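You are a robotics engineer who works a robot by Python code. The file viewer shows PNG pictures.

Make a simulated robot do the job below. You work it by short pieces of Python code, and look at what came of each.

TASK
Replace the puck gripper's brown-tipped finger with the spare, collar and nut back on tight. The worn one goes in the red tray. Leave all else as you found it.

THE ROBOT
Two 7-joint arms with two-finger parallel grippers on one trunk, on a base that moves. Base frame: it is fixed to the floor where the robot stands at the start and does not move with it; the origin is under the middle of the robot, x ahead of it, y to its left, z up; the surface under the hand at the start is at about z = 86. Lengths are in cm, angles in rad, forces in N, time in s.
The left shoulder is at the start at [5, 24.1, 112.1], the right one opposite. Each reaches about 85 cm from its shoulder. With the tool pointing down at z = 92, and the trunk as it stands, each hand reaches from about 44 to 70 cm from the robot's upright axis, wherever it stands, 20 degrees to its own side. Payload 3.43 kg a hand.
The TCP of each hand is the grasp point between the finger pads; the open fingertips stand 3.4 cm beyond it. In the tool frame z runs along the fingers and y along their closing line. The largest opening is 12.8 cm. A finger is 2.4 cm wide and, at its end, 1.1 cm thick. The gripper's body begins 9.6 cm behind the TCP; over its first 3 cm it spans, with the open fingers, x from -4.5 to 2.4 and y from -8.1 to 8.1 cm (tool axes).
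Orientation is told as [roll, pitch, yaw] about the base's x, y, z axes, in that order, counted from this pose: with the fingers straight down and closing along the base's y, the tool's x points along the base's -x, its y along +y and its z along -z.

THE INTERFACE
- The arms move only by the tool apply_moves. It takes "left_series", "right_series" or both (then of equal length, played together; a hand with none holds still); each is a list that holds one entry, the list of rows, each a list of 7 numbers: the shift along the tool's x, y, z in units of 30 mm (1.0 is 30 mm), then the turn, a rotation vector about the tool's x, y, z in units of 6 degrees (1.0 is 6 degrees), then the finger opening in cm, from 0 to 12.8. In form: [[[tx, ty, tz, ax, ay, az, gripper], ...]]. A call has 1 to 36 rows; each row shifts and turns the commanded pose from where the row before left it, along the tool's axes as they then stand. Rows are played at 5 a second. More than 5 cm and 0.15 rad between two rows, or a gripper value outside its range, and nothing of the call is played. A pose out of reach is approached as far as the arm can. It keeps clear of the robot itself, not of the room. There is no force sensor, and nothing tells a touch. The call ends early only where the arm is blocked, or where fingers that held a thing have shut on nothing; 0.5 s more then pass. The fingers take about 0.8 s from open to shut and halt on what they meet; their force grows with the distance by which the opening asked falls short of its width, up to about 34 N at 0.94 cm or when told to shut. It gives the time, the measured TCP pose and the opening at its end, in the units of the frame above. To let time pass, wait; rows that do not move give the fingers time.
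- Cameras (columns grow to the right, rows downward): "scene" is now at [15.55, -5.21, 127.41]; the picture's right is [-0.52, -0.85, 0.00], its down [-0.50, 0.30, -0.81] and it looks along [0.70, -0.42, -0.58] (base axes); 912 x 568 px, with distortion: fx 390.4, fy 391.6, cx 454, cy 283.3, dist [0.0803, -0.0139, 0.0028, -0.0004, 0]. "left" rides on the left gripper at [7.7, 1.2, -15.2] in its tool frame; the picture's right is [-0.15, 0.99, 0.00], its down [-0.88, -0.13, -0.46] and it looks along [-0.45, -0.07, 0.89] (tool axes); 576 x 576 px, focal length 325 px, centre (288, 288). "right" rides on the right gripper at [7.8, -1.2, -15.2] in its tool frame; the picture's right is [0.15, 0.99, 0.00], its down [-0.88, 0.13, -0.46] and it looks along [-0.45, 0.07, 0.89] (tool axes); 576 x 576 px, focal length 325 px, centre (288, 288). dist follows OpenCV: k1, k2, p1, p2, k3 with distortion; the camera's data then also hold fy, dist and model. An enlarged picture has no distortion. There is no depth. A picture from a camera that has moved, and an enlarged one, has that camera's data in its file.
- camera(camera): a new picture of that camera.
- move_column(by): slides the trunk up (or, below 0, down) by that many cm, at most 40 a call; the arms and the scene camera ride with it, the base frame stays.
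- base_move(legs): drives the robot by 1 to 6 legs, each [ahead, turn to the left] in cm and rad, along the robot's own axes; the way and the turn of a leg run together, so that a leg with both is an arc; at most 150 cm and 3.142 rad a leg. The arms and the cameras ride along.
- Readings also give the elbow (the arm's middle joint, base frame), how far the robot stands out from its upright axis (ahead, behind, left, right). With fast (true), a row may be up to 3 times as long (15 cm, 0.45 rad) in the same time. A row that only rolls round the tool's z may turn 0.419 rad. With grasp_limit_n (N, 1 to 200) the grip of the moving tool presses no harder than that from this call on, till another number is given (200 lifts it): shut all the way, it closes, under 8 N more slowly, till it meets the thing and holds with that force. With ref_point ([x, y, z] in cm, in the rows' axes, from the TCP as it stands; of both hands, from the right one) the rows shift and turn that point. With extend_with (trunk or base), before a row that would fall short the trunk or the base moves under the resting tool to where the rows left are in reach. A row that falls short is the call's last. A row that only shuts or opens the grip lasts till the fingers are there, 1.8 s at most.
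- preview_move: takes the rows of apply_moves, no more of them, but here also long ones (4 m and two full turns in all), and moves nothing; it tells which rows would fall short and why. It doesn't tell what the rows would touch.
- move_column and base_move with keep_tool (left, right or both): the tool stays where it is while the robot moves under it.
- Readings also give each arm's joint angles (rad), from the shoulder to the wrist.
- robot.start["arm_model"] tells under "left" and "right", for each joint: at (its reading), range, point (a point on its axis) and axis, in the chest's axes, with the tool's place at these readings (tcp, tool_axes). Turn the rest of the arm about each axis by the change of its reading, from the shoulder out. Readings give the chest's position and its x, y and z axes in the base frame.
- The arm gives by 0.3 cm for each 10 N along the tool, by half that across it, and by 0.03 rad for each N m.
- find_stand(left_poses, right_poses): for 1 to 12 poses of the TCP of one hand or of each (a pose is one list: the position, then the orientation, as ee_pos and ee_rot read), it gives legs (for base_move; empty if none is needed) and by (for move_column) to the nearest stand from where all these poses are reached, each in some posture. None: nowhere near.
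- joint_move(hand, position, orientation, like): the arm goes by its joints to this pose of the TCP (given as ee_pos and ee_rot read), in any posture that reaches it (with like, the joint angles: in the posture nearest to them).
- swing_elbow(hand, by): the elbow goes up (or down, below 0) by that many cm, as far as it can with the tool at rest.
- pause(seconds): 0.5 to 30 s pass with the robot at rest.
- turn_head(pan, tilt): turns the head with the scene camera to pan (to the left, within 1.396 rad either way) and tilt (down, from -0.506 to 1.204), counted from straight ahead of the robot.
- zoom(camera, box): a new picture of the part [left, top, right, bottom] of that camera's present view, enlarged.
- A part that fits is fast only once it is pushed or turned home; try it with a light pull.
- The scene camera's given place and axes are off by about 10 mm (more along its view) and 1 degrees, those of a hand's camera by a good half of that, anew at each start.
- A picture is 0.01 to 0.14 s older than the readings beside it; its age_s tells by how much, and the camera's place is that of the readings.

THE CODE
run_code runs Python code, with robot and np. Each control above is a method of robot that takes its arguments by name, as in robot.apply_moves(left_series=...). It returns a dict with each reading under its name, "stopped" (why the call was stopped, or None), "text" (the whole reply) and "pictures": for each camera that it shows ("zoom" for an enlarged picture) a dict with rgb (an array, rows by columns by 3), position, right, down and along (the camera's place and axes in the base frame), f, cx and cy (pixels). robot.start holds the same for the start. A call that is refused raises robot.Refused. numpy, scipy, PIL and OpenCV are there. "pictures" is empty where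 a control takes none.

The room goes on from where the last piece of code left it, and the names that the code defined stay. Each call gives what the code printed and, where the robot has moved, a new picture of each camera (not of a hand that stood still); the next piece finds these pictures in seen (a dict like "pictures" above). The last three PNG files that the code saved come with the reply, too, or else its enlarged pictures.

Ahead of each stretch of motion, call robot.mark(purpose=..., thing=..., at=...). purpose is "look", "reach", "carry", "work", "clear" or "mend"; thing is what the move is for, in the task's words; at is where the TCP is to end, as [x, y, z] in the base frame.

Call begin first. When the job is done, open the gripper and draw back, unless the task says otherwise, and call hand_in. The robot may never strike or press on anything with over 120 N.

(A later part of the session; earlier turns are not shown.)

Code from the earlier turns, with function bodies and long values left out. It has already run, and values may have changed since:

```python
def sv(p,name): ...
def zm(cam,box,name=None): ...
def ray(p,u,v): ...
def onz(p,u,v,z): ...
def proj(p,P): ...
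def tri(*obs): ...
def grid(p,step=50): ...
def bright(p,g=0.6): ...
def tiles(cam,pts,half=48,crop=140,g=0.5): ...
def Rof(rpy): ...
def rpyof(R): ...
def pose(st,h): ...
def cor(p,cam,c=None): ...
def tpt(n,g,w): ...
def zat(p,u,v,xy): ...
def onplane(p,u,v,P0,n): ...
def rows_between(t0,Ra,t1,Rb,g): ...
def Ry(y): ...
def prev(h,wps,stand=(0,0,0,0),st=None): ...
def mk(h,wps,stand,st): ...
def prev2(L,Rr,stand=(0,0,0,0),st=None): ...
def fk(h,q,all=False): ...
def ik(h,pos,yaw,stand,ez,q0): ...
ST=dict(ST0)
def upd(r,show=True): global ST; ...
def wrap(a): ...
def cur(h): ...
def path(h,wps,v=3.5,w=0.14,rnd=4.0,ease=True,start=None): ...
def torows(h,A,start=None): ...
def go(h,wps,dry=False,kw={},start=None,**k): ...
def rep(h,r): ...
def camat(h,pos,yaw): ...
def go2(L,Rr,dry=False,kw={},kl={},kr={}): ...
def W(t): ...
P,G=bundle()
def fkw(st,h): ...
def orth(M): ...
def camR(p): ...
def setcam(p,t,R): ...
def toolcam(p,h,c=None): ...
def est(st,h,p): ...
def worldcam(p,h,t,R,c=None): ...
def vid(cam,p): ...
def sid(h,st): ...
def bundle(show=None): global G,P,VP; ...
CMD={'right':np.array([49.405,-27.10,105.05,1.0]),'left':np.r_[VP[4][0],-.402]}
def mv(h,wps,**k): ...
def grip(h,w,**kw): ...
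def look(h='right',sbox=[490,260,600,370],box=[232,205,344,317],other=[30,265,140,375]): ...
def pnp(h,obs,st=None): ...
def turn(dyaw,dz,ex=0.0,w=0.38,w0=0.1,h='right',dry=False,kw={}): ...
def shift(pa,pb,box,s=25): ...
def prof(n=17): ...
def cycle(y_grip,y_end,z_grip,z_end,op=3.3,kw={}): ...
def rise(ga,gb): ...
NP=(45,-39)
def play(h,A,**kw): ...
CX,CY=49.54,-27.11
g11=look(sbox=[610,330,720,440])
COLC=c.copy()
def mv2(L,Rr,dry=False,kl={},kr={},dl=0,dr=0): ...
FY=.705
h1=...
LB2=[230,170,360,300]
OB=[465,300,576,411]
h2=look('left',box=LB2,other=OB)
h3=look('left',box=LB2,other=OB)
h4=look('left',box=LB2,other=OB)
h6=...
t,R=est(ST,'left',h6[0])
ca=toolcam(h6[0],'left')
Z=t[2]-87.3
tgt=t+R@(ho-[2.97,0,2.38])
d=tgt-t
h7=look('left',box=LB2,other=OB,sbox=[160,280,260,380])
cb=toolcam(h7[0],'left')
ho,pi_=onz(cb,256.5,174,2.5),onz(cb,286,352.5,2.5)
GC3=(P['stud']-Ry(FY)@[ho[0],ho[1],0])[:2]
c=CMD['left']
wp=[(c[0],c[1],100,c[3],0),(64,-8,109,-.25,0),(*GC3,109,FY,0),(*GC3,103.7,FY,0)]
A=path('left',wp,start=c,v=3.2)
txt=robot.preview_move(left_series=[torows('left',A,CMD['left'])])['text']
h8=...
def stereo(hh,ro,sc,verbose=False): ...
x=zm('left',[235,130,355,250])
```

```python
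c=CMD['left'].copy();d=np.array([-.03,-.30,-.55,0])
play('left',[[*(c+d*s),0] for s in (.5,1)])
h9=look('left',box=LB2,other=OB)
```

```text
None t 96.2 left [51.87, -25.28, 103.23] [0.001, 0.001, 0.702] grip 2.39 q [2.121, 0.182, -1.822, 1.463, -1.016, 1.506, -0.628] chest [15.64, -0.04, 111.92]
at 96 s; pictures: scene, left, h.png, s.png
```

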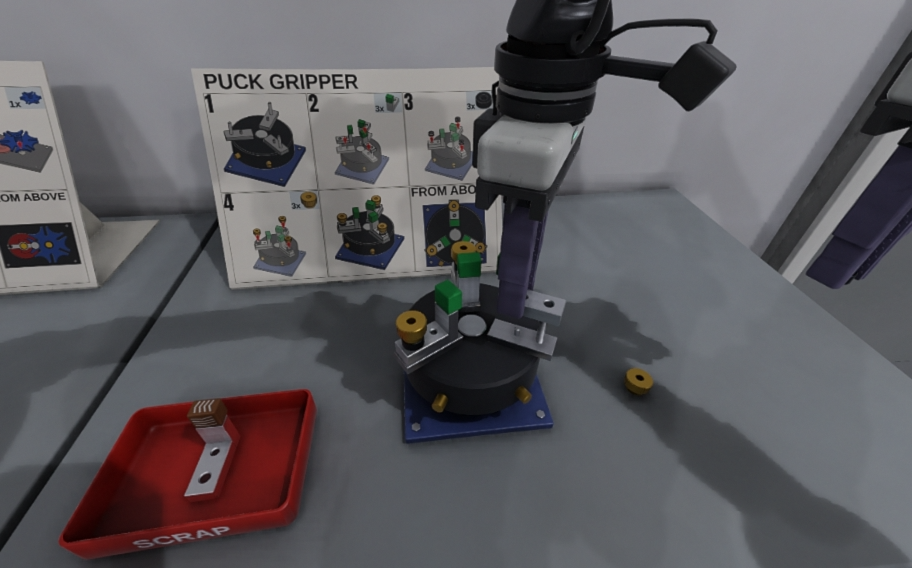

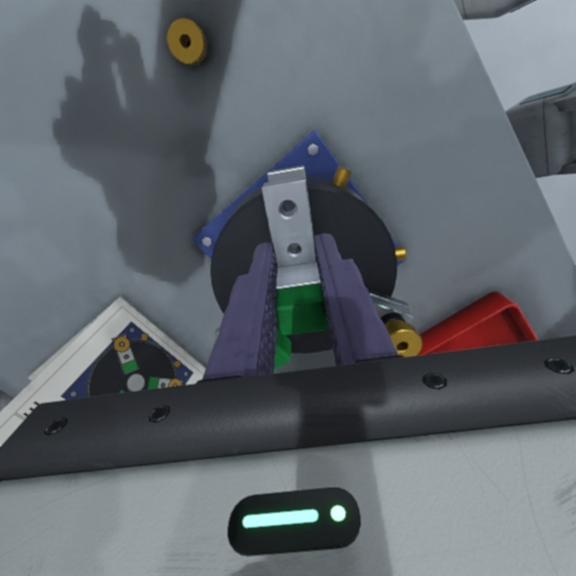

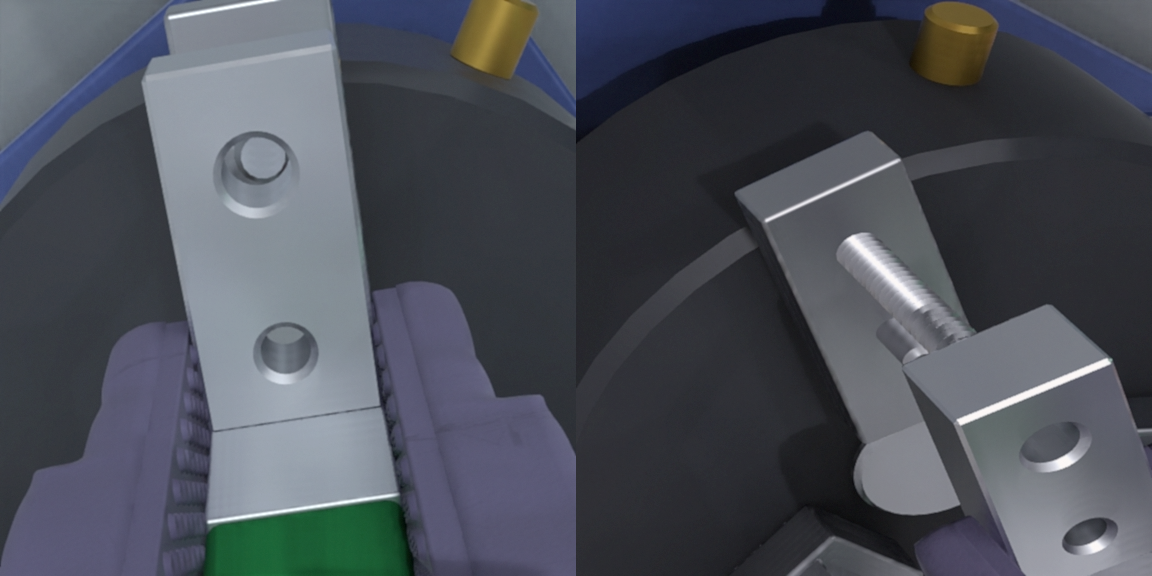

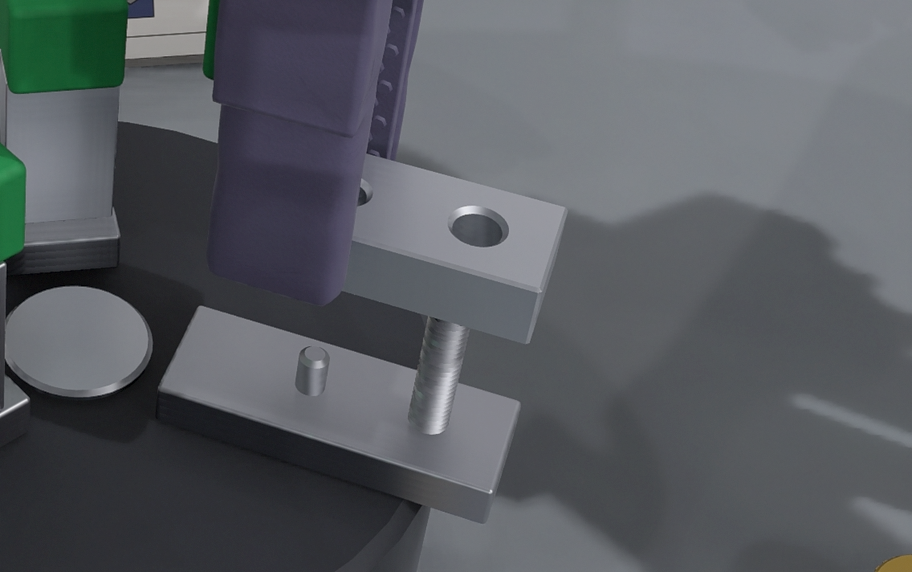

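```python
H=stereo(h9,(479,446),(478,226),True);print(H)
cb=toolcam(h9[0],'left');ho=onz(cb,256.5,174,2.5);s_=onz(cb,263,157,2.5+H[0][2]-99.03);print(ho,s_,Ry(FY)@(s_-ho))
print(est(ST,'left',h9[0])[0],CMD['left'])
x=look('left',box=LB2,other=OB);print(shift(h9[0],x[0],(440,26,545,90)))
```

```text
[-1.877 -2.006] [0.991 1.734]
(array([ 49.462, -27.228, 100.683]), [0.01, 0.01])
[3.213 0.006 2.5  ] [3.043 0.062 4.153] [ 0.093  0.152 -1.653]
[ 51.841 -25.266 103.216] [ 51.943 -25.322 103.15    0.705]
[-0.005 -0.005  0.999]
at 96 s; pictures: h.png, s.png
```

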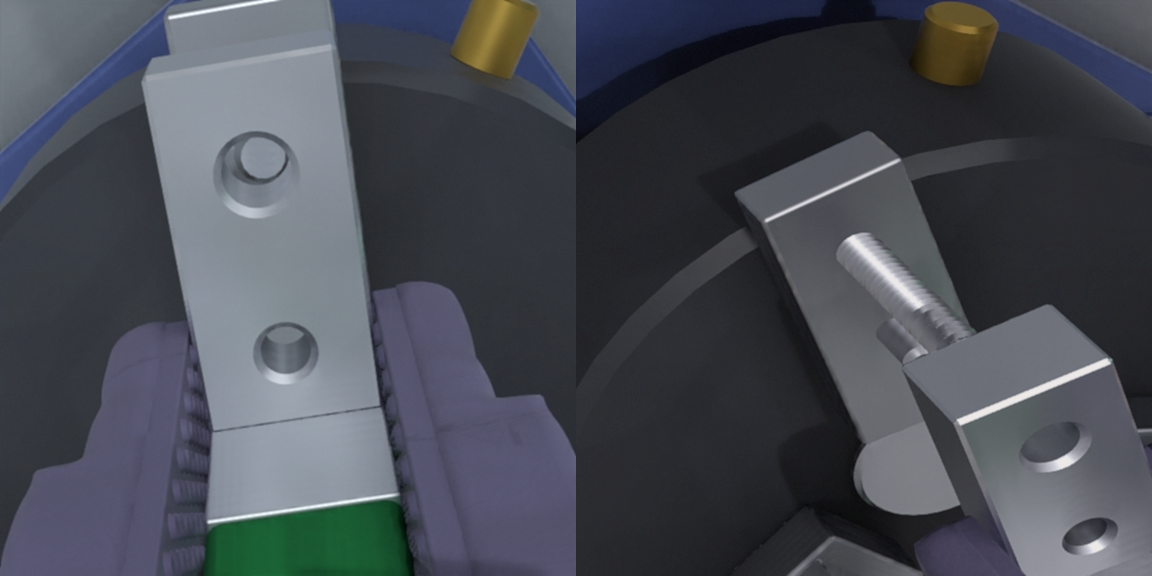

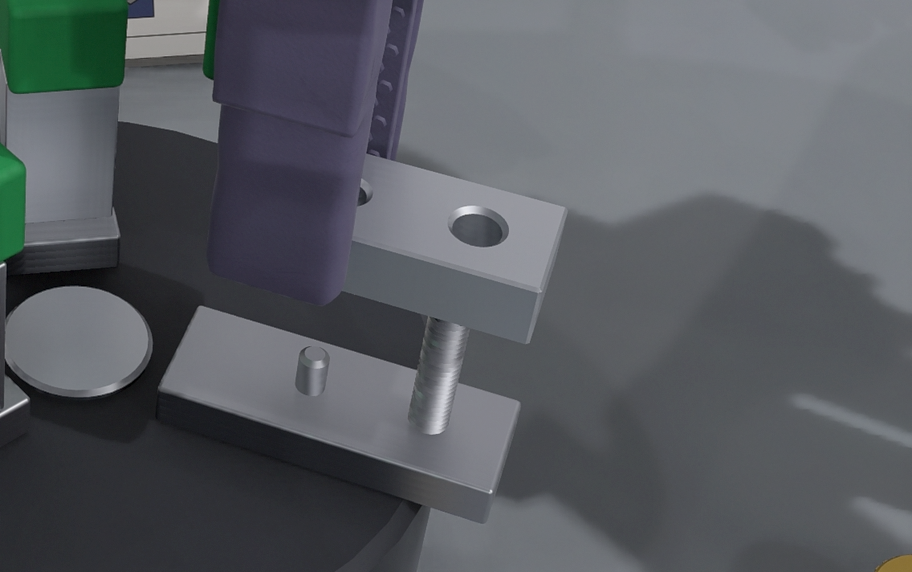

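```python
c=CMD['left'].copy();c[:2]+=[.06,.10]
robot.mark(purpose='work',thing='spare finger',at=[float(c[0]),float(c[1]),99.3])
play('left',[[c[0],c[1],c[2]-d,c[3],0] for d in (.08,.22,.4,.62,.9,1.2)])
h10=look('left',box=LB2,other=OB)
z=est(ST,'left',h10[0])[0];print(z,CMD['left'],shift(h9[0],h10[0],(215,300,375,440)))
if z[2]-CMD['left'][2]<.3:
    play('left',[[c[0],c[1],c[2]-d,c[3],0] for d in (1.55,1.95,2.35,2.7)])
    h10=look('left',box=LB2,other=OB);print(est(ST,'left',h10[0])[0],CMD['left'])
```

```text
None t 97.7 left [52.06, -25.24, 101.96] [0.005, 0.0, 0.698] grip 2.39 q [2.1, 0.183, -1.833, 1.477, -1.033, 1.487, -0.625] chest [15.63, -0.01, 111.92]
[ 51.978 -25.197 101.919] [ 52.003 -25.222 101.95    0.705] [0.032 0.    0.98 ]
None t 99.0 left [52.02, -25.13, 100.5] [0.001, 0.001, 0.702] grip 2.39 q [2.08, 0.19, -1.845, 1.504, -1.054, 1.454, -0.607] chest [15.64, -0.04, 111.92]
[ 51.921 -25.169 100.491] [ 52.003 -25.222 100.45    0.705]
at 99 s; pictures: scene, left, h.png, s.png
```

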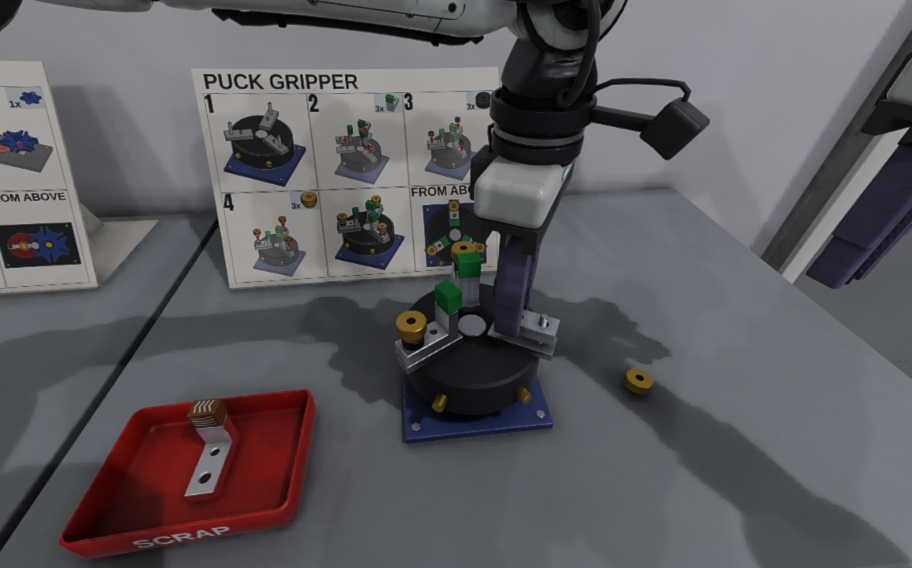

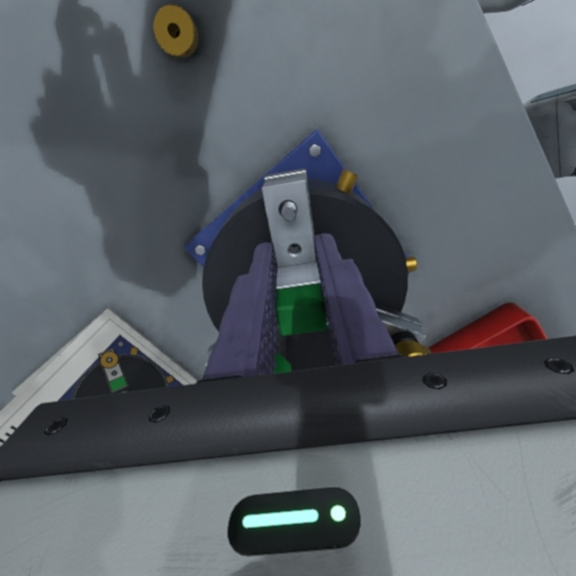

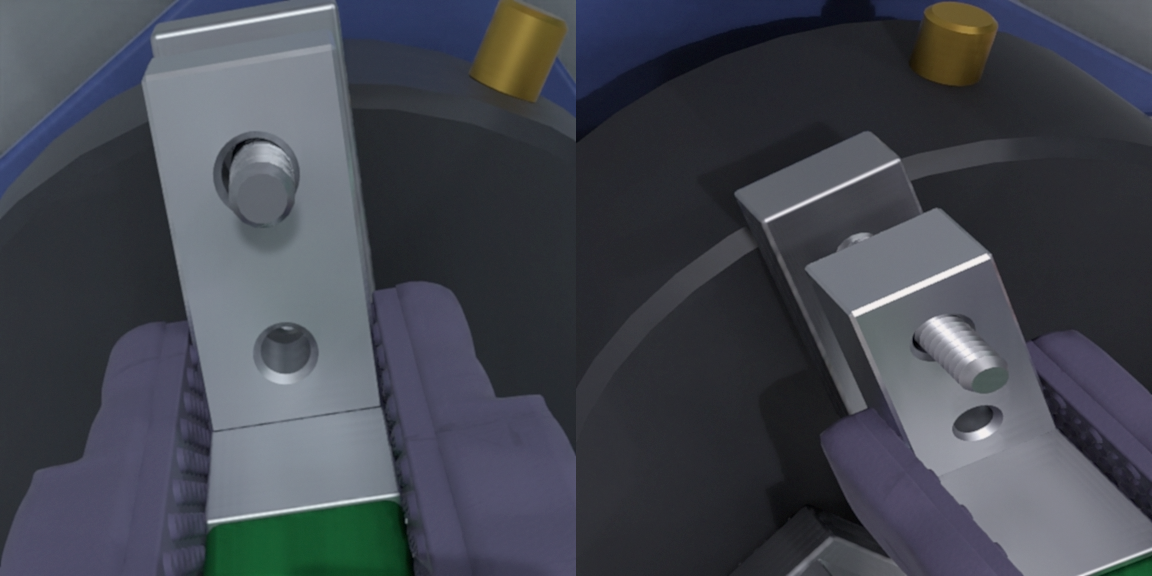

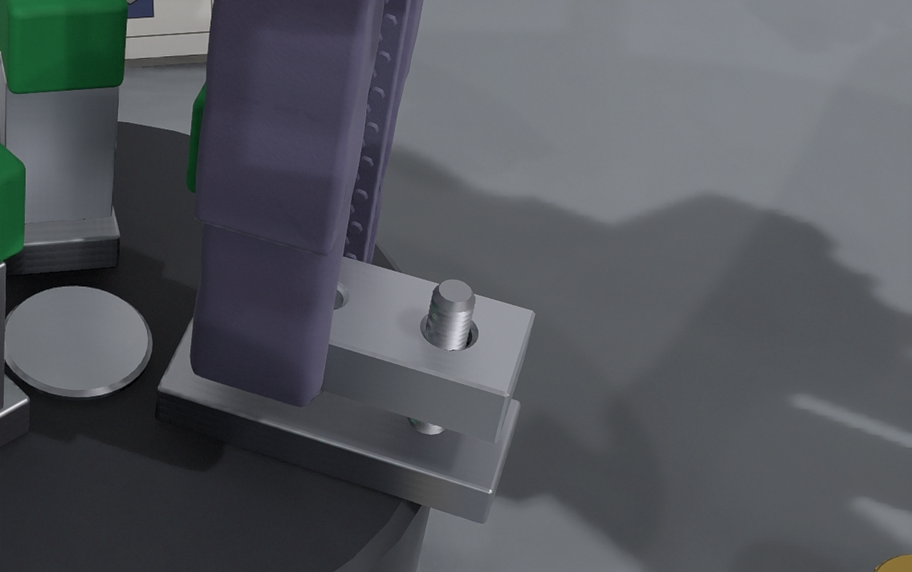

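```python
c=CMD['left'].copy();c[:2]+=[-.01,.06]
play('left',[[c[0],c[1],z,c[3],0] for z in (100.28,100.08,99.85,99.6,99.38,99.18,99.0)])
h11=look('left',box=LB2,other=OB);print(est(ST,'left',h11[0])[0],CMD['left'])
```

```text
None t 100.6 left [51.94, -25.13, 99.45] [0.001, -0.001, 0.702] grip 2.39 q [2.063, 0.187, -1.855, 1.517, -1.072, 1.436, -0.597] chest [15.75, 0.06, 112.06]
[ 51.927 -25.123  99.42 ] [ 51.993 -25.162  99.      0.705]
at 101 s; pictures: scene, left, h.png, s.png
```

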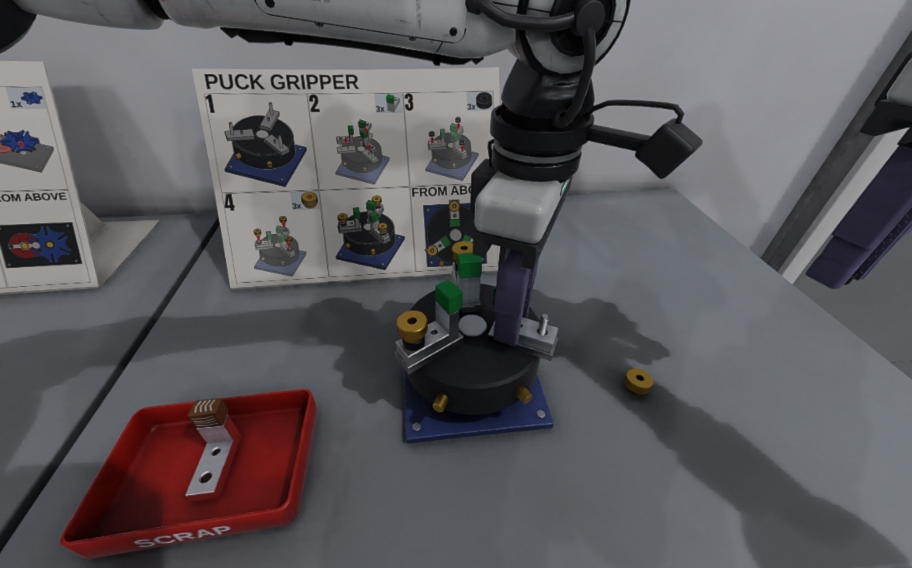

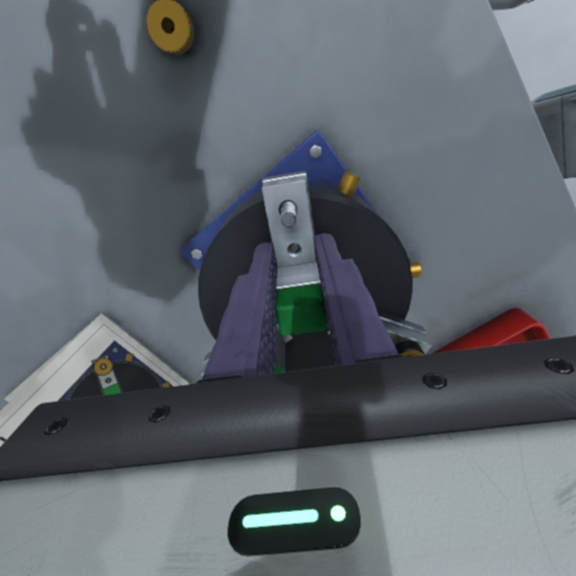

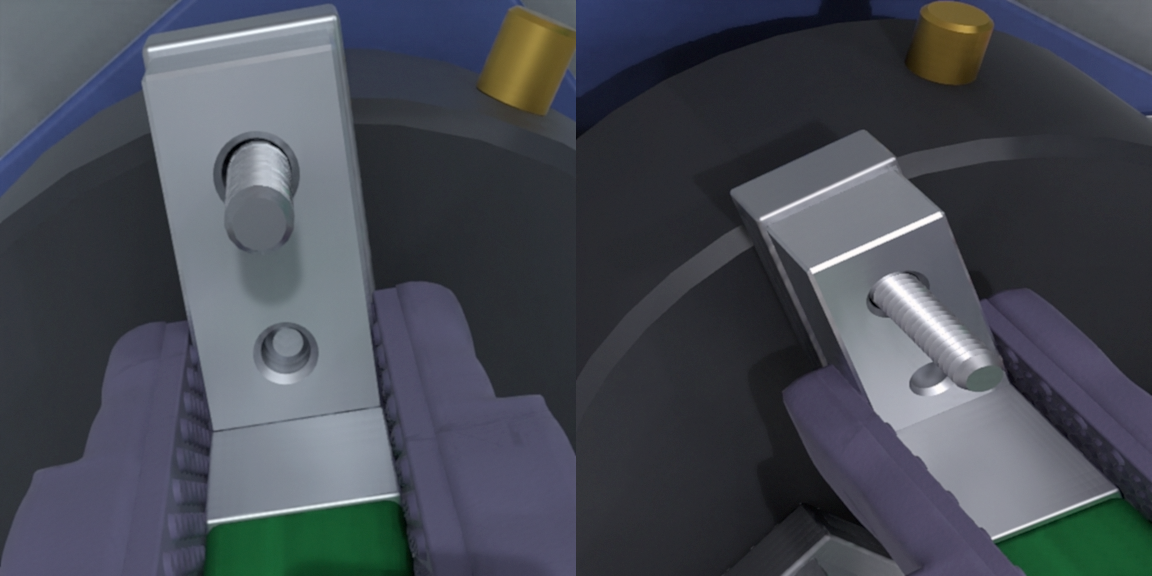

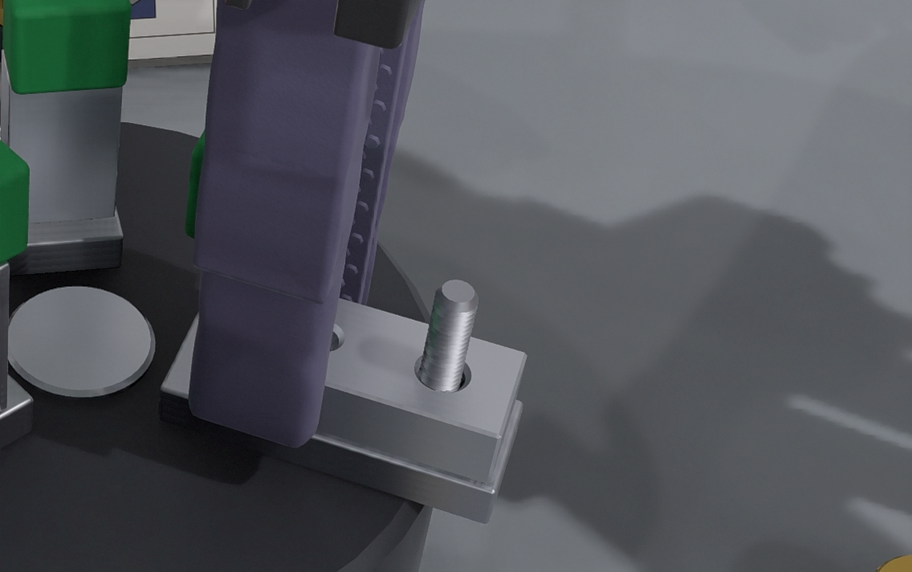

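```python
F1=stereo(h11,(236,273),(527,353),True);print(F1,stereo(h1,(241,278),(522,349)))
assert abs(F1[0][2]-96.86)<.1
c=CMD['left'].copy()
robot.mark(purpose='clear',thing='spare finger',at=[float(c[0]),float(c[1]),104.5])
play('left',[[c[0],c[1],z,c[3],g] for z,g in ((99.3,0),(99.3,4.2),(100.3,4.2),(102.2,4.2),(104.6,4.2))])
L=[(c[0],c[1],110,c[3],4.2),(54,-1.5,112,-.4,4.2)];Rr=[(48,-31,105,6.62,0),(COLC[0],COLC[1],104.6,6.72,0),(COLC[0],COLC[1],103.05,6.72,0)]
if 'every' in mv2(L,Rr,dry=True,dr=3,kr=dict(v=3)):
    robot.mark(purpose='carry',thing='collar',at=[CX,CY,100.35])
    mv2(L,Rr,dr=3,kr=dict(v=3))
    g17=look();ST17=dict(ST)
```

```text
[-6.926 -2.967] [3.387 1.723]
(array([ 49.203, -28.889,  96.861]), [0.01, 0.01]) (array([ 49.26 , -28.898,  96.858]), [0.0, 0.0])
None t 102.5 left [51.82, -25.18, 104.73] [-0.001, -0.001, 0.702] grip 4.15 q [2.142, 0.176, -1.81, 1.436, -0.997, 1.536, -0.641] chest [15.69, -0.07, 112.0]
14 every row is in reach 25.930946849883448
None t 105.6 left [54.19, -1.48, 112.27] [0.001, -0.001, -0.403] grip 4.15 q [2.236, 0.895, -1.504, 2.005, -0.922, 1.899, -1.691] chest [15.69, -0.07, 112.03]
None t 105.6 right [49.49, -27.33, 102.79] [0.002, 0.004, 0.437] grip 2.05 q [1.847, 0.272, -1.464, 1.552, -1.302, 1.756, -2.878] chest [15.69, -0.07, 112.03]
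at 106 s; pictures: scene, right, left, h.png, s.png
```

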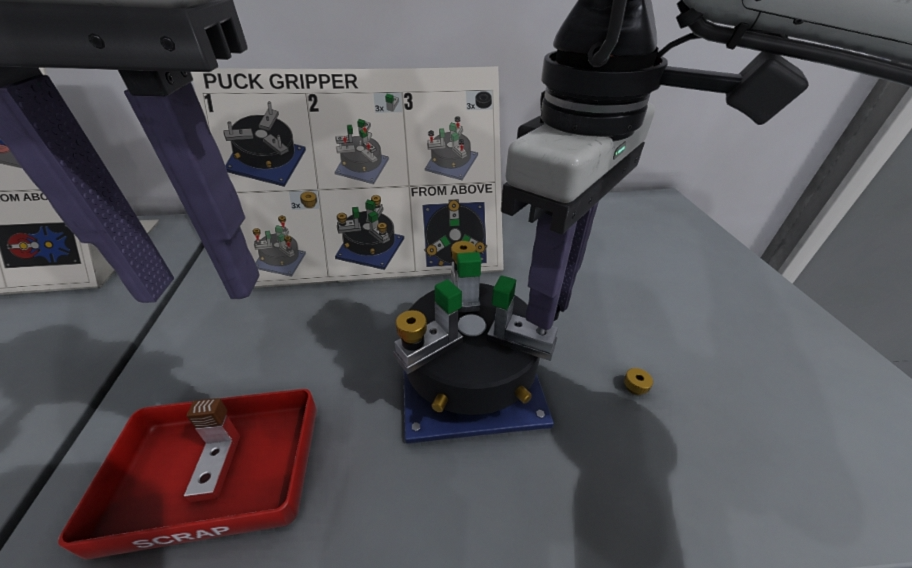

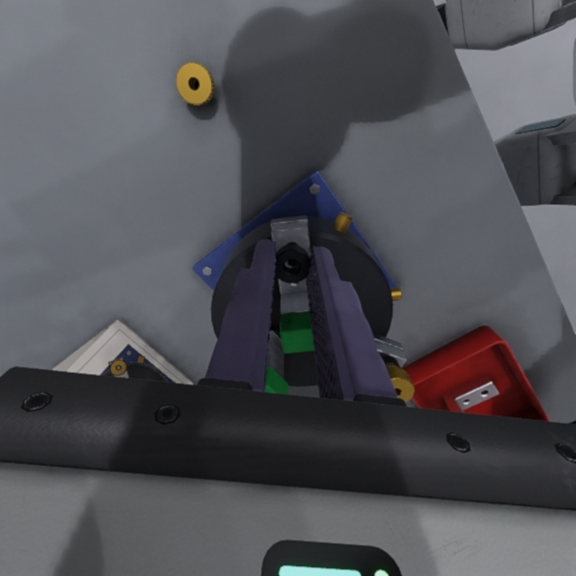

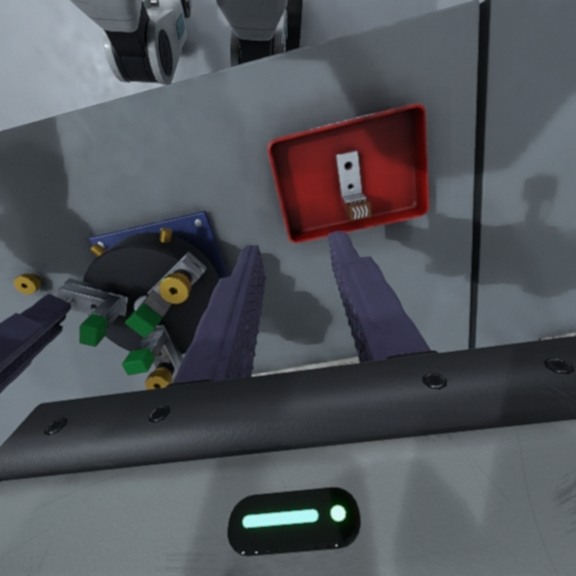

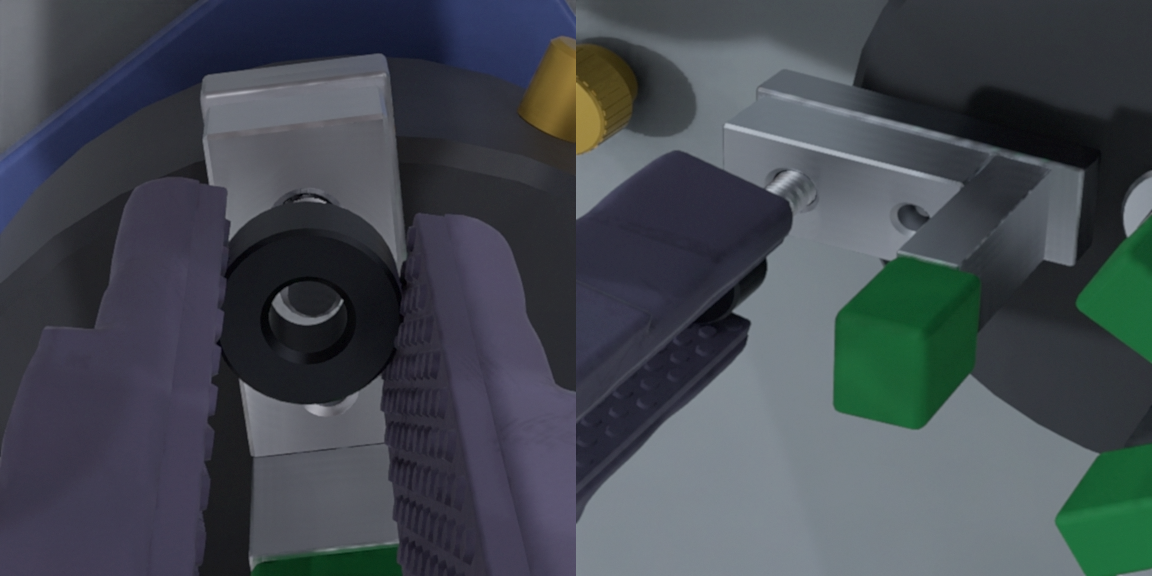

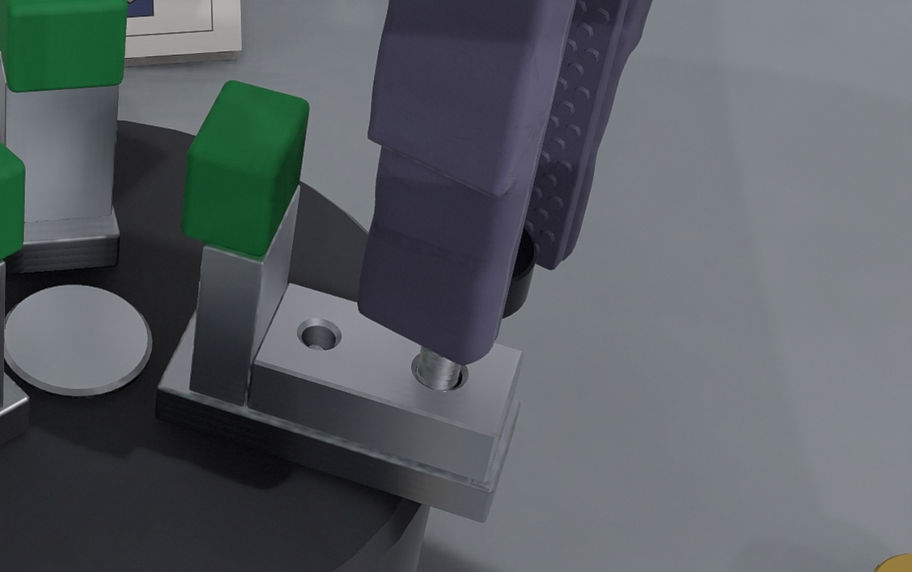

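```python
t,R=est(ST,'right',g17[0]);cb=toolcam(g17[0],'right');ho=onz(cb,308,320,2.6);s_=onz(cb,314,291,t[2]-99.03);d=R@(s_-ho);print(t,ho,s_,d)
assert np.linalg.norm(d[:2])<.3
c=CMD['right'].copy();c[:2]+=d[:2]*.8
robot.mark(purpose='work',thing='collar',at=[CX,CY,100.35])
play('right',[[c[0],c[1],c[2]-e,c[3],0] for e in (.03,.15,.35,.6,.9)])
g18=look();t=est(ST,'right',g18[0])[0];sh=shift(g17[0],g18[0],(225,220,395,270));print(t,CMD['right'],sh)
if t[2]-CMD['right'][2]<.15 and abs(sh[1])<4:
    play('right',[[c[0],c[1],z,c[3],0] for z in (101.8,101.4,101.0,100.7,100.47,100.35)])
    g18=look();print(est(ST,'right',g18[0])[0],CMD['right'])
```

```text
[ 49.435 -27.303 102.792] [ 0.003 -0.008  2.6  ] [-0.113  0.097  3.762] [ 0.056  0.143 -1.163]
None t 106.9 right [49.54, -27.15, 102.09] [0.001, 0.004, 0.437] grip 2.05 q [1.834, 0.271, -1.47, 1.56, -1.312, 1.744, -2.871] chest [15.69, -0.06, 112.03]
[ 49.525 -27.107 102.087] [ 49.572 -26.928 102.15    6.72 ] [ 0.089 -0.056  0.982]
None t 108.4 right [49.64, -27.07, 100.45] [0.001, 0.004, 0.435] grip 2.05 q [1.805, 0.276, -1.487, 1.578, -1.339, 1.717, -2.868] chest [15.66, -0.05, 112.03]
[ 49.61  -27.059 100.364] [ 49.572 -26.928 100.35    6.72 ]
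at 108 s; pictures: scene, right, h.png, s.png
```

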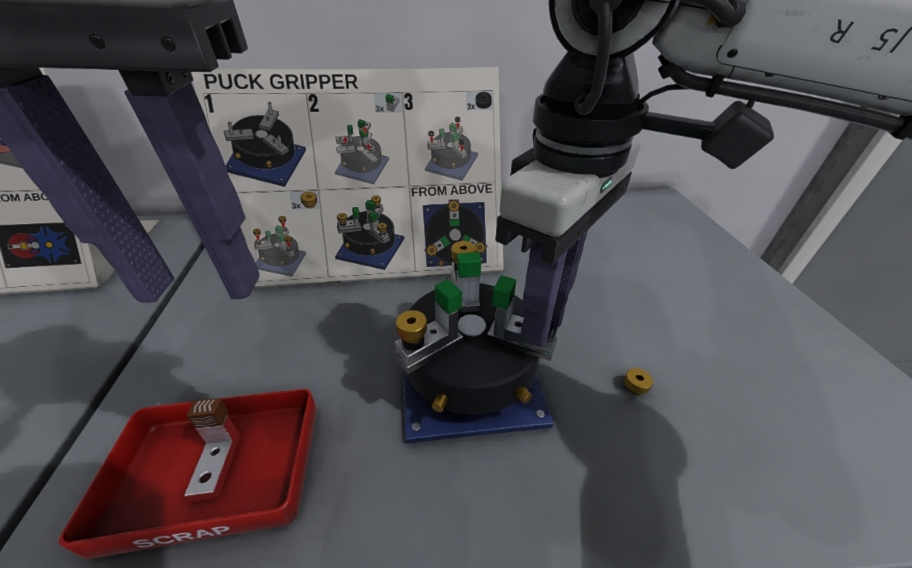

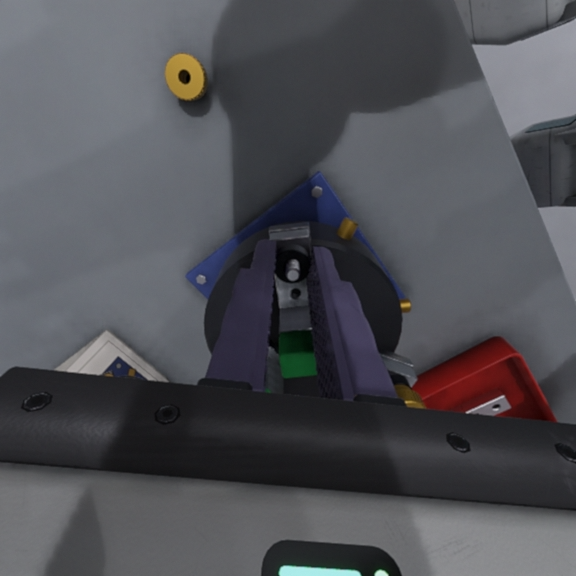

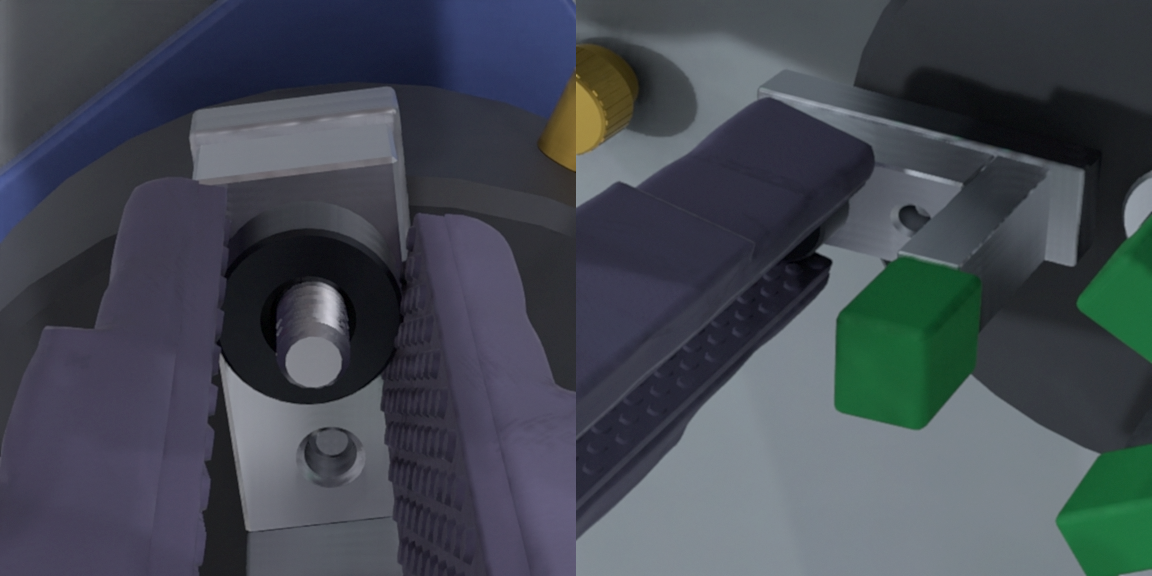

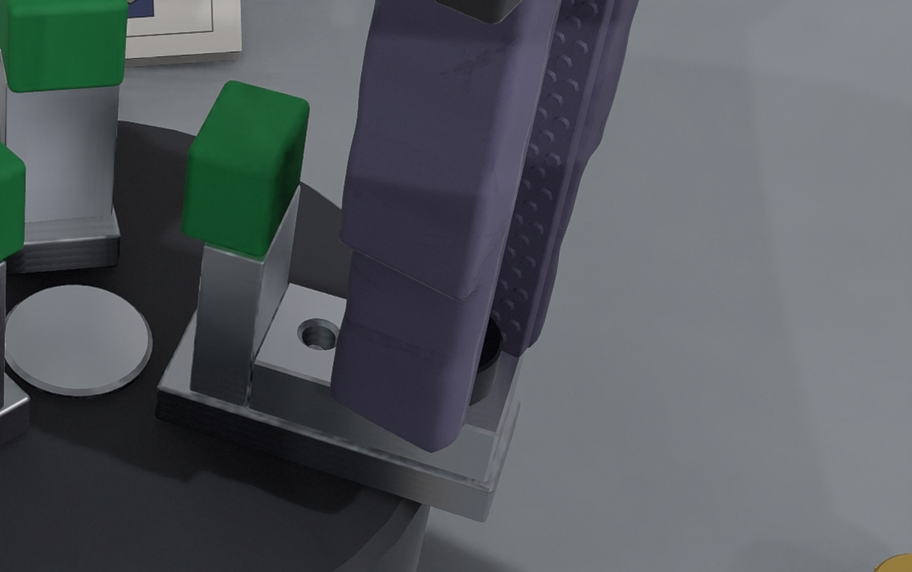

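```python
c=CMD['right'].copy();STUDC=c[:2].copy()
robot.mark(purpose='clear',thing='collar',at=[CX,CY,103.4])
play('right',[[c[0],c[1],z,c[3],g] for z,g in ((100.35,3.3),(100.9,3.3),(102,3.9),(103.4,3.9))])
NP2=(44.95,-38.9)
robot.mark(purpose='reach',thing='nut',at=[*NP,89.8])
mv('right',[(c[0],c[1],105.6,6.72,3.9),(45.6,-37.5,102.5,6.36,3.9),(*NP2,96,6.3,3.9),(*NP2,93.0,6.3,3.9)],v=2.8)
g19=look(sbox=[610,330,720,440]);print(est(ST,'right',g19[0])[0],CMD['right'])
```

```text
None t 110.2 right [49.69, -26.9, 103.47] [0.001, 0.004, 0.435] grip 3.95 q [1.873, 0.258, -1.475, 1.531, -1.279, 1.754, -2.882] chest [15.65, -0.06, 111.9]
None t 112.7 right [45.0, -38.9, 93.15] [0.001, 0.0, 0.017] grip 3.95 q [1.707, 0.627, -1.6, 1.726, -1.454, 1.602, -2.679] chest [15.68, -0.08, 111.98]
[ 44.904 -38.947  93.065] [ 44.95 -38.9   93.     6.3 ]
at 113 s; pictures: scene, right, h.png, s.png
```

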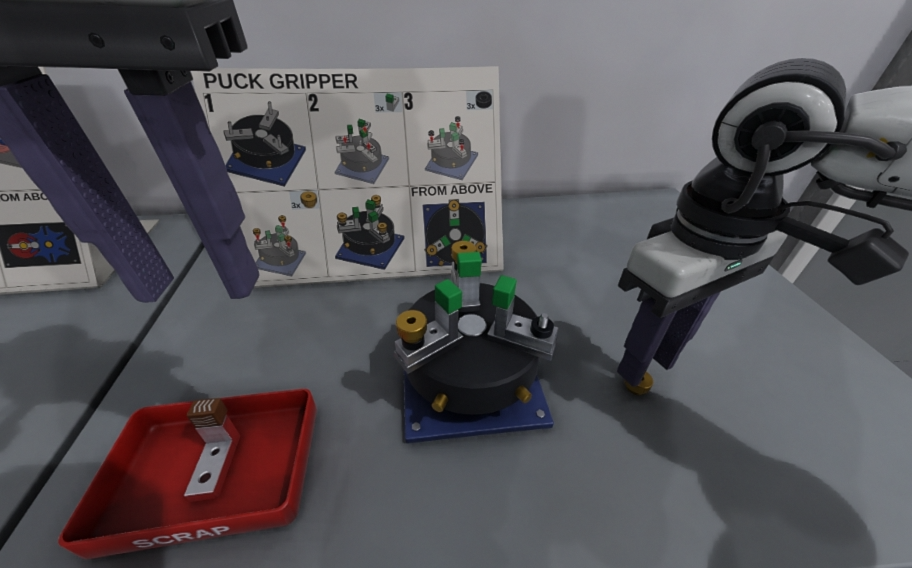

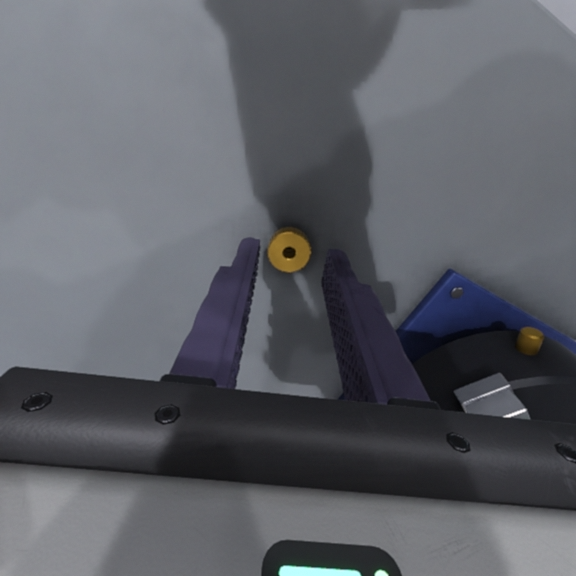

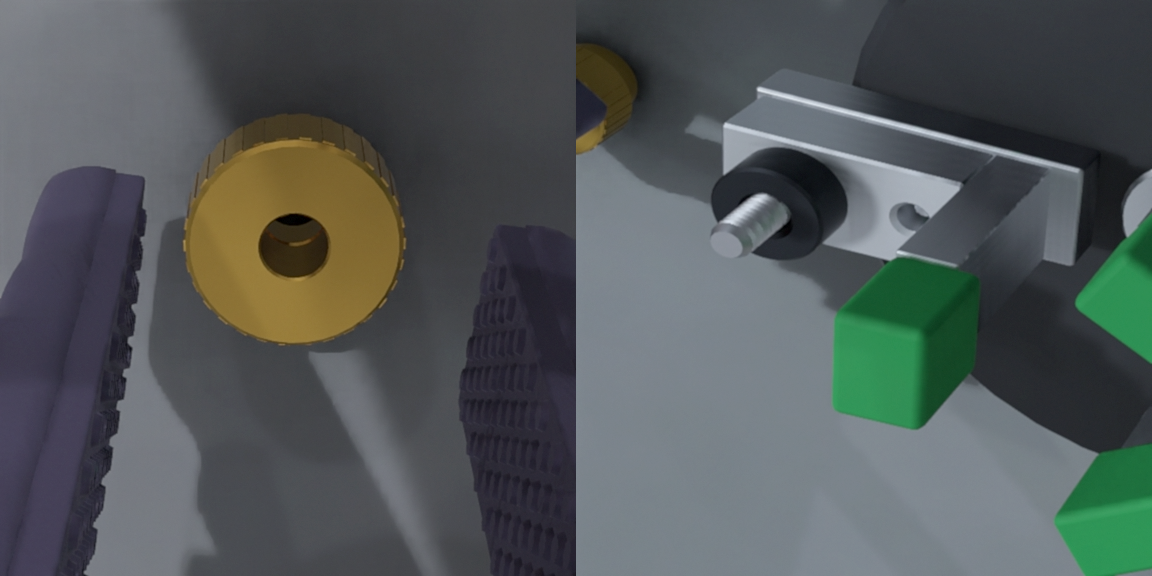

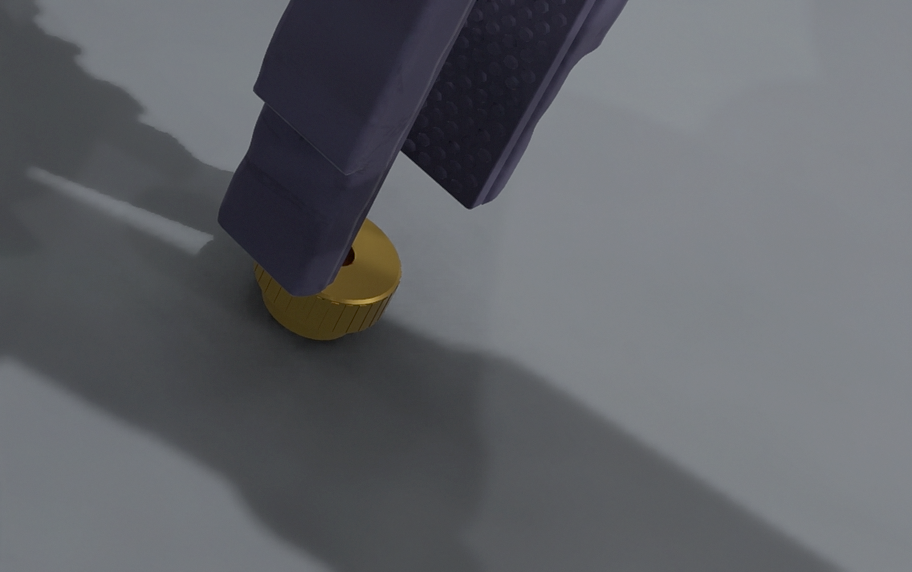

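```python
t,R=est(ST,'right',g19[0]);cb=toolcam(g19[0],'right');n_=onz(cb,294,246,t[2]-87.93);print(n_)
d=R@(n_-[0,0,1.8]);c=CMD['right'].copy();c[:3]+=d;print(c)
A=path('right',[(*c,3.6)],start=CMD['right'],v=1.5)
play('right',np.vstack([A,[[*c,0]]]))
g20=look(sbox=[610,330,720,440]);print(est(ST,'right',g20[0])[0],shift(g11[0],g20[0],(200,300,420,470)))
```

```text
[-0.1   -0.143  5.135]
[ 45.054 -39.037  89.664   6.3  ]
None t 114.5 right [45.15, -39.14, 89.72] [0.001, 0.001, 0.019] grip 2.67 q [1.646, 0.625, -1.63, 1.724, -1.511, 1.546, -2.681] chest [15.68, -0.08, 111.98]
[ 45.117 -39.136  89.633] [  2.73  -14.216   0.983]
at 115 s; pictures: scene, right, h.png, s.png
```

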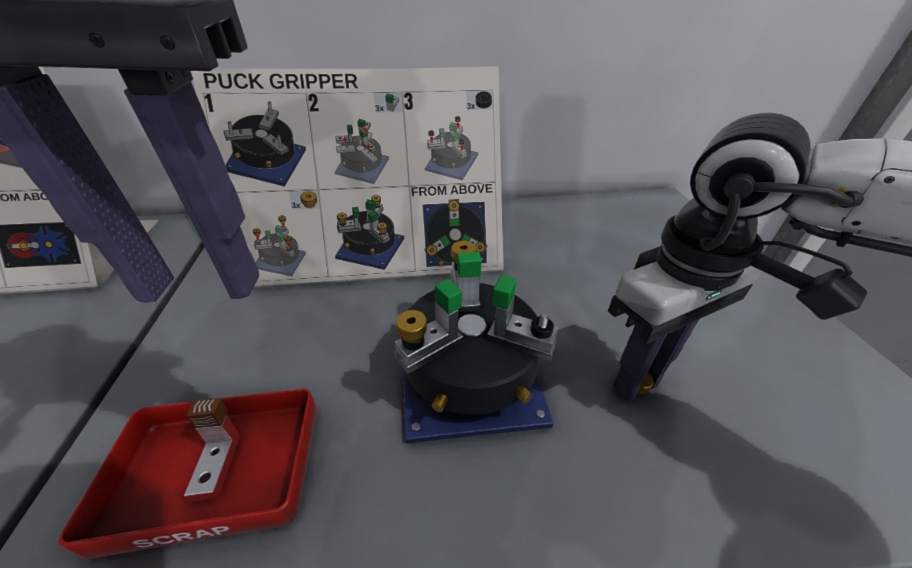

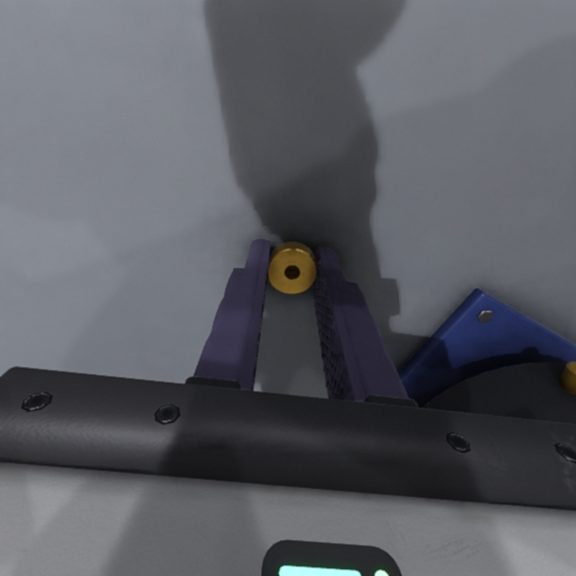

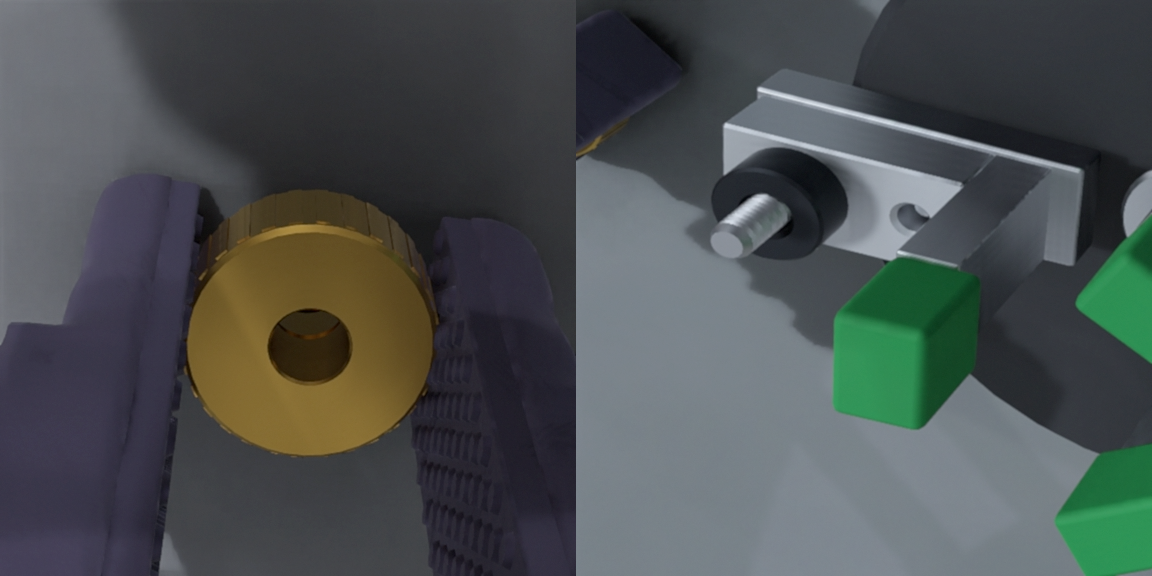

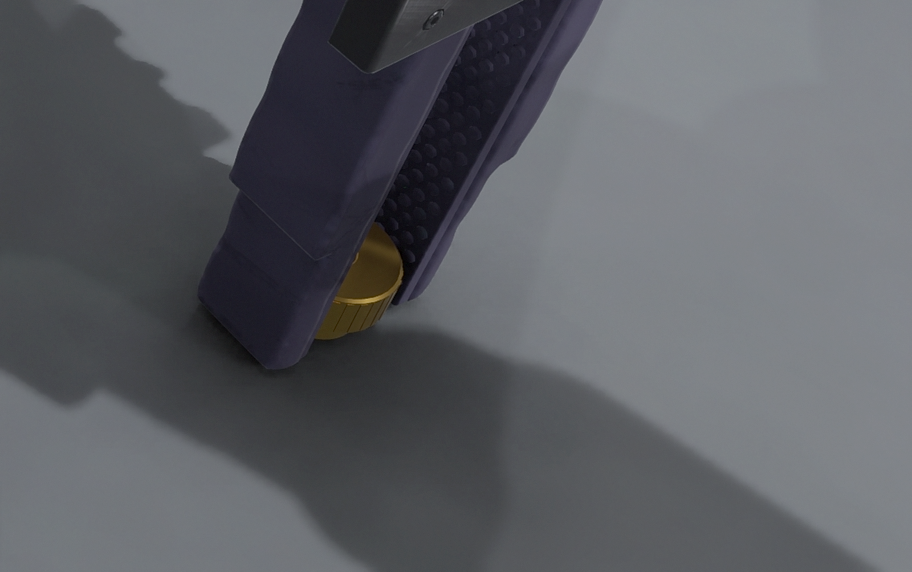

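```python
c=CMD['right'].copy();SC=(49.56,-26.99)
robot.mark(purpose='carry',thing='nut',at=[CX,CY,102.0])
mv('right',[(c[0],c[1],100,6.3,0),(48,-31,105.3,6.62,0),(*SC,105,6.72,0),(*SC,103.3,6.72,0)],v=2.6)
g21=look();print(est(ST,'right',g21[0])[0],shift(g20[0],g21[0],(200,300,420,470)))
```

```text
None t 117.4 right [49.61, -27.03, 103.22] [0.005, 0.0, 0.438] grip 2.67 q [1.847, 0.262, -1.456, 1.538, -1.3, 1.761, -2.882] chest [15.68, -0.08, 112.01]
[ 49.67  -27.014 103.135] [ 0.34  -0.196  0.932]
at 117 s; pictures: scene, right, h.png, s.png
```

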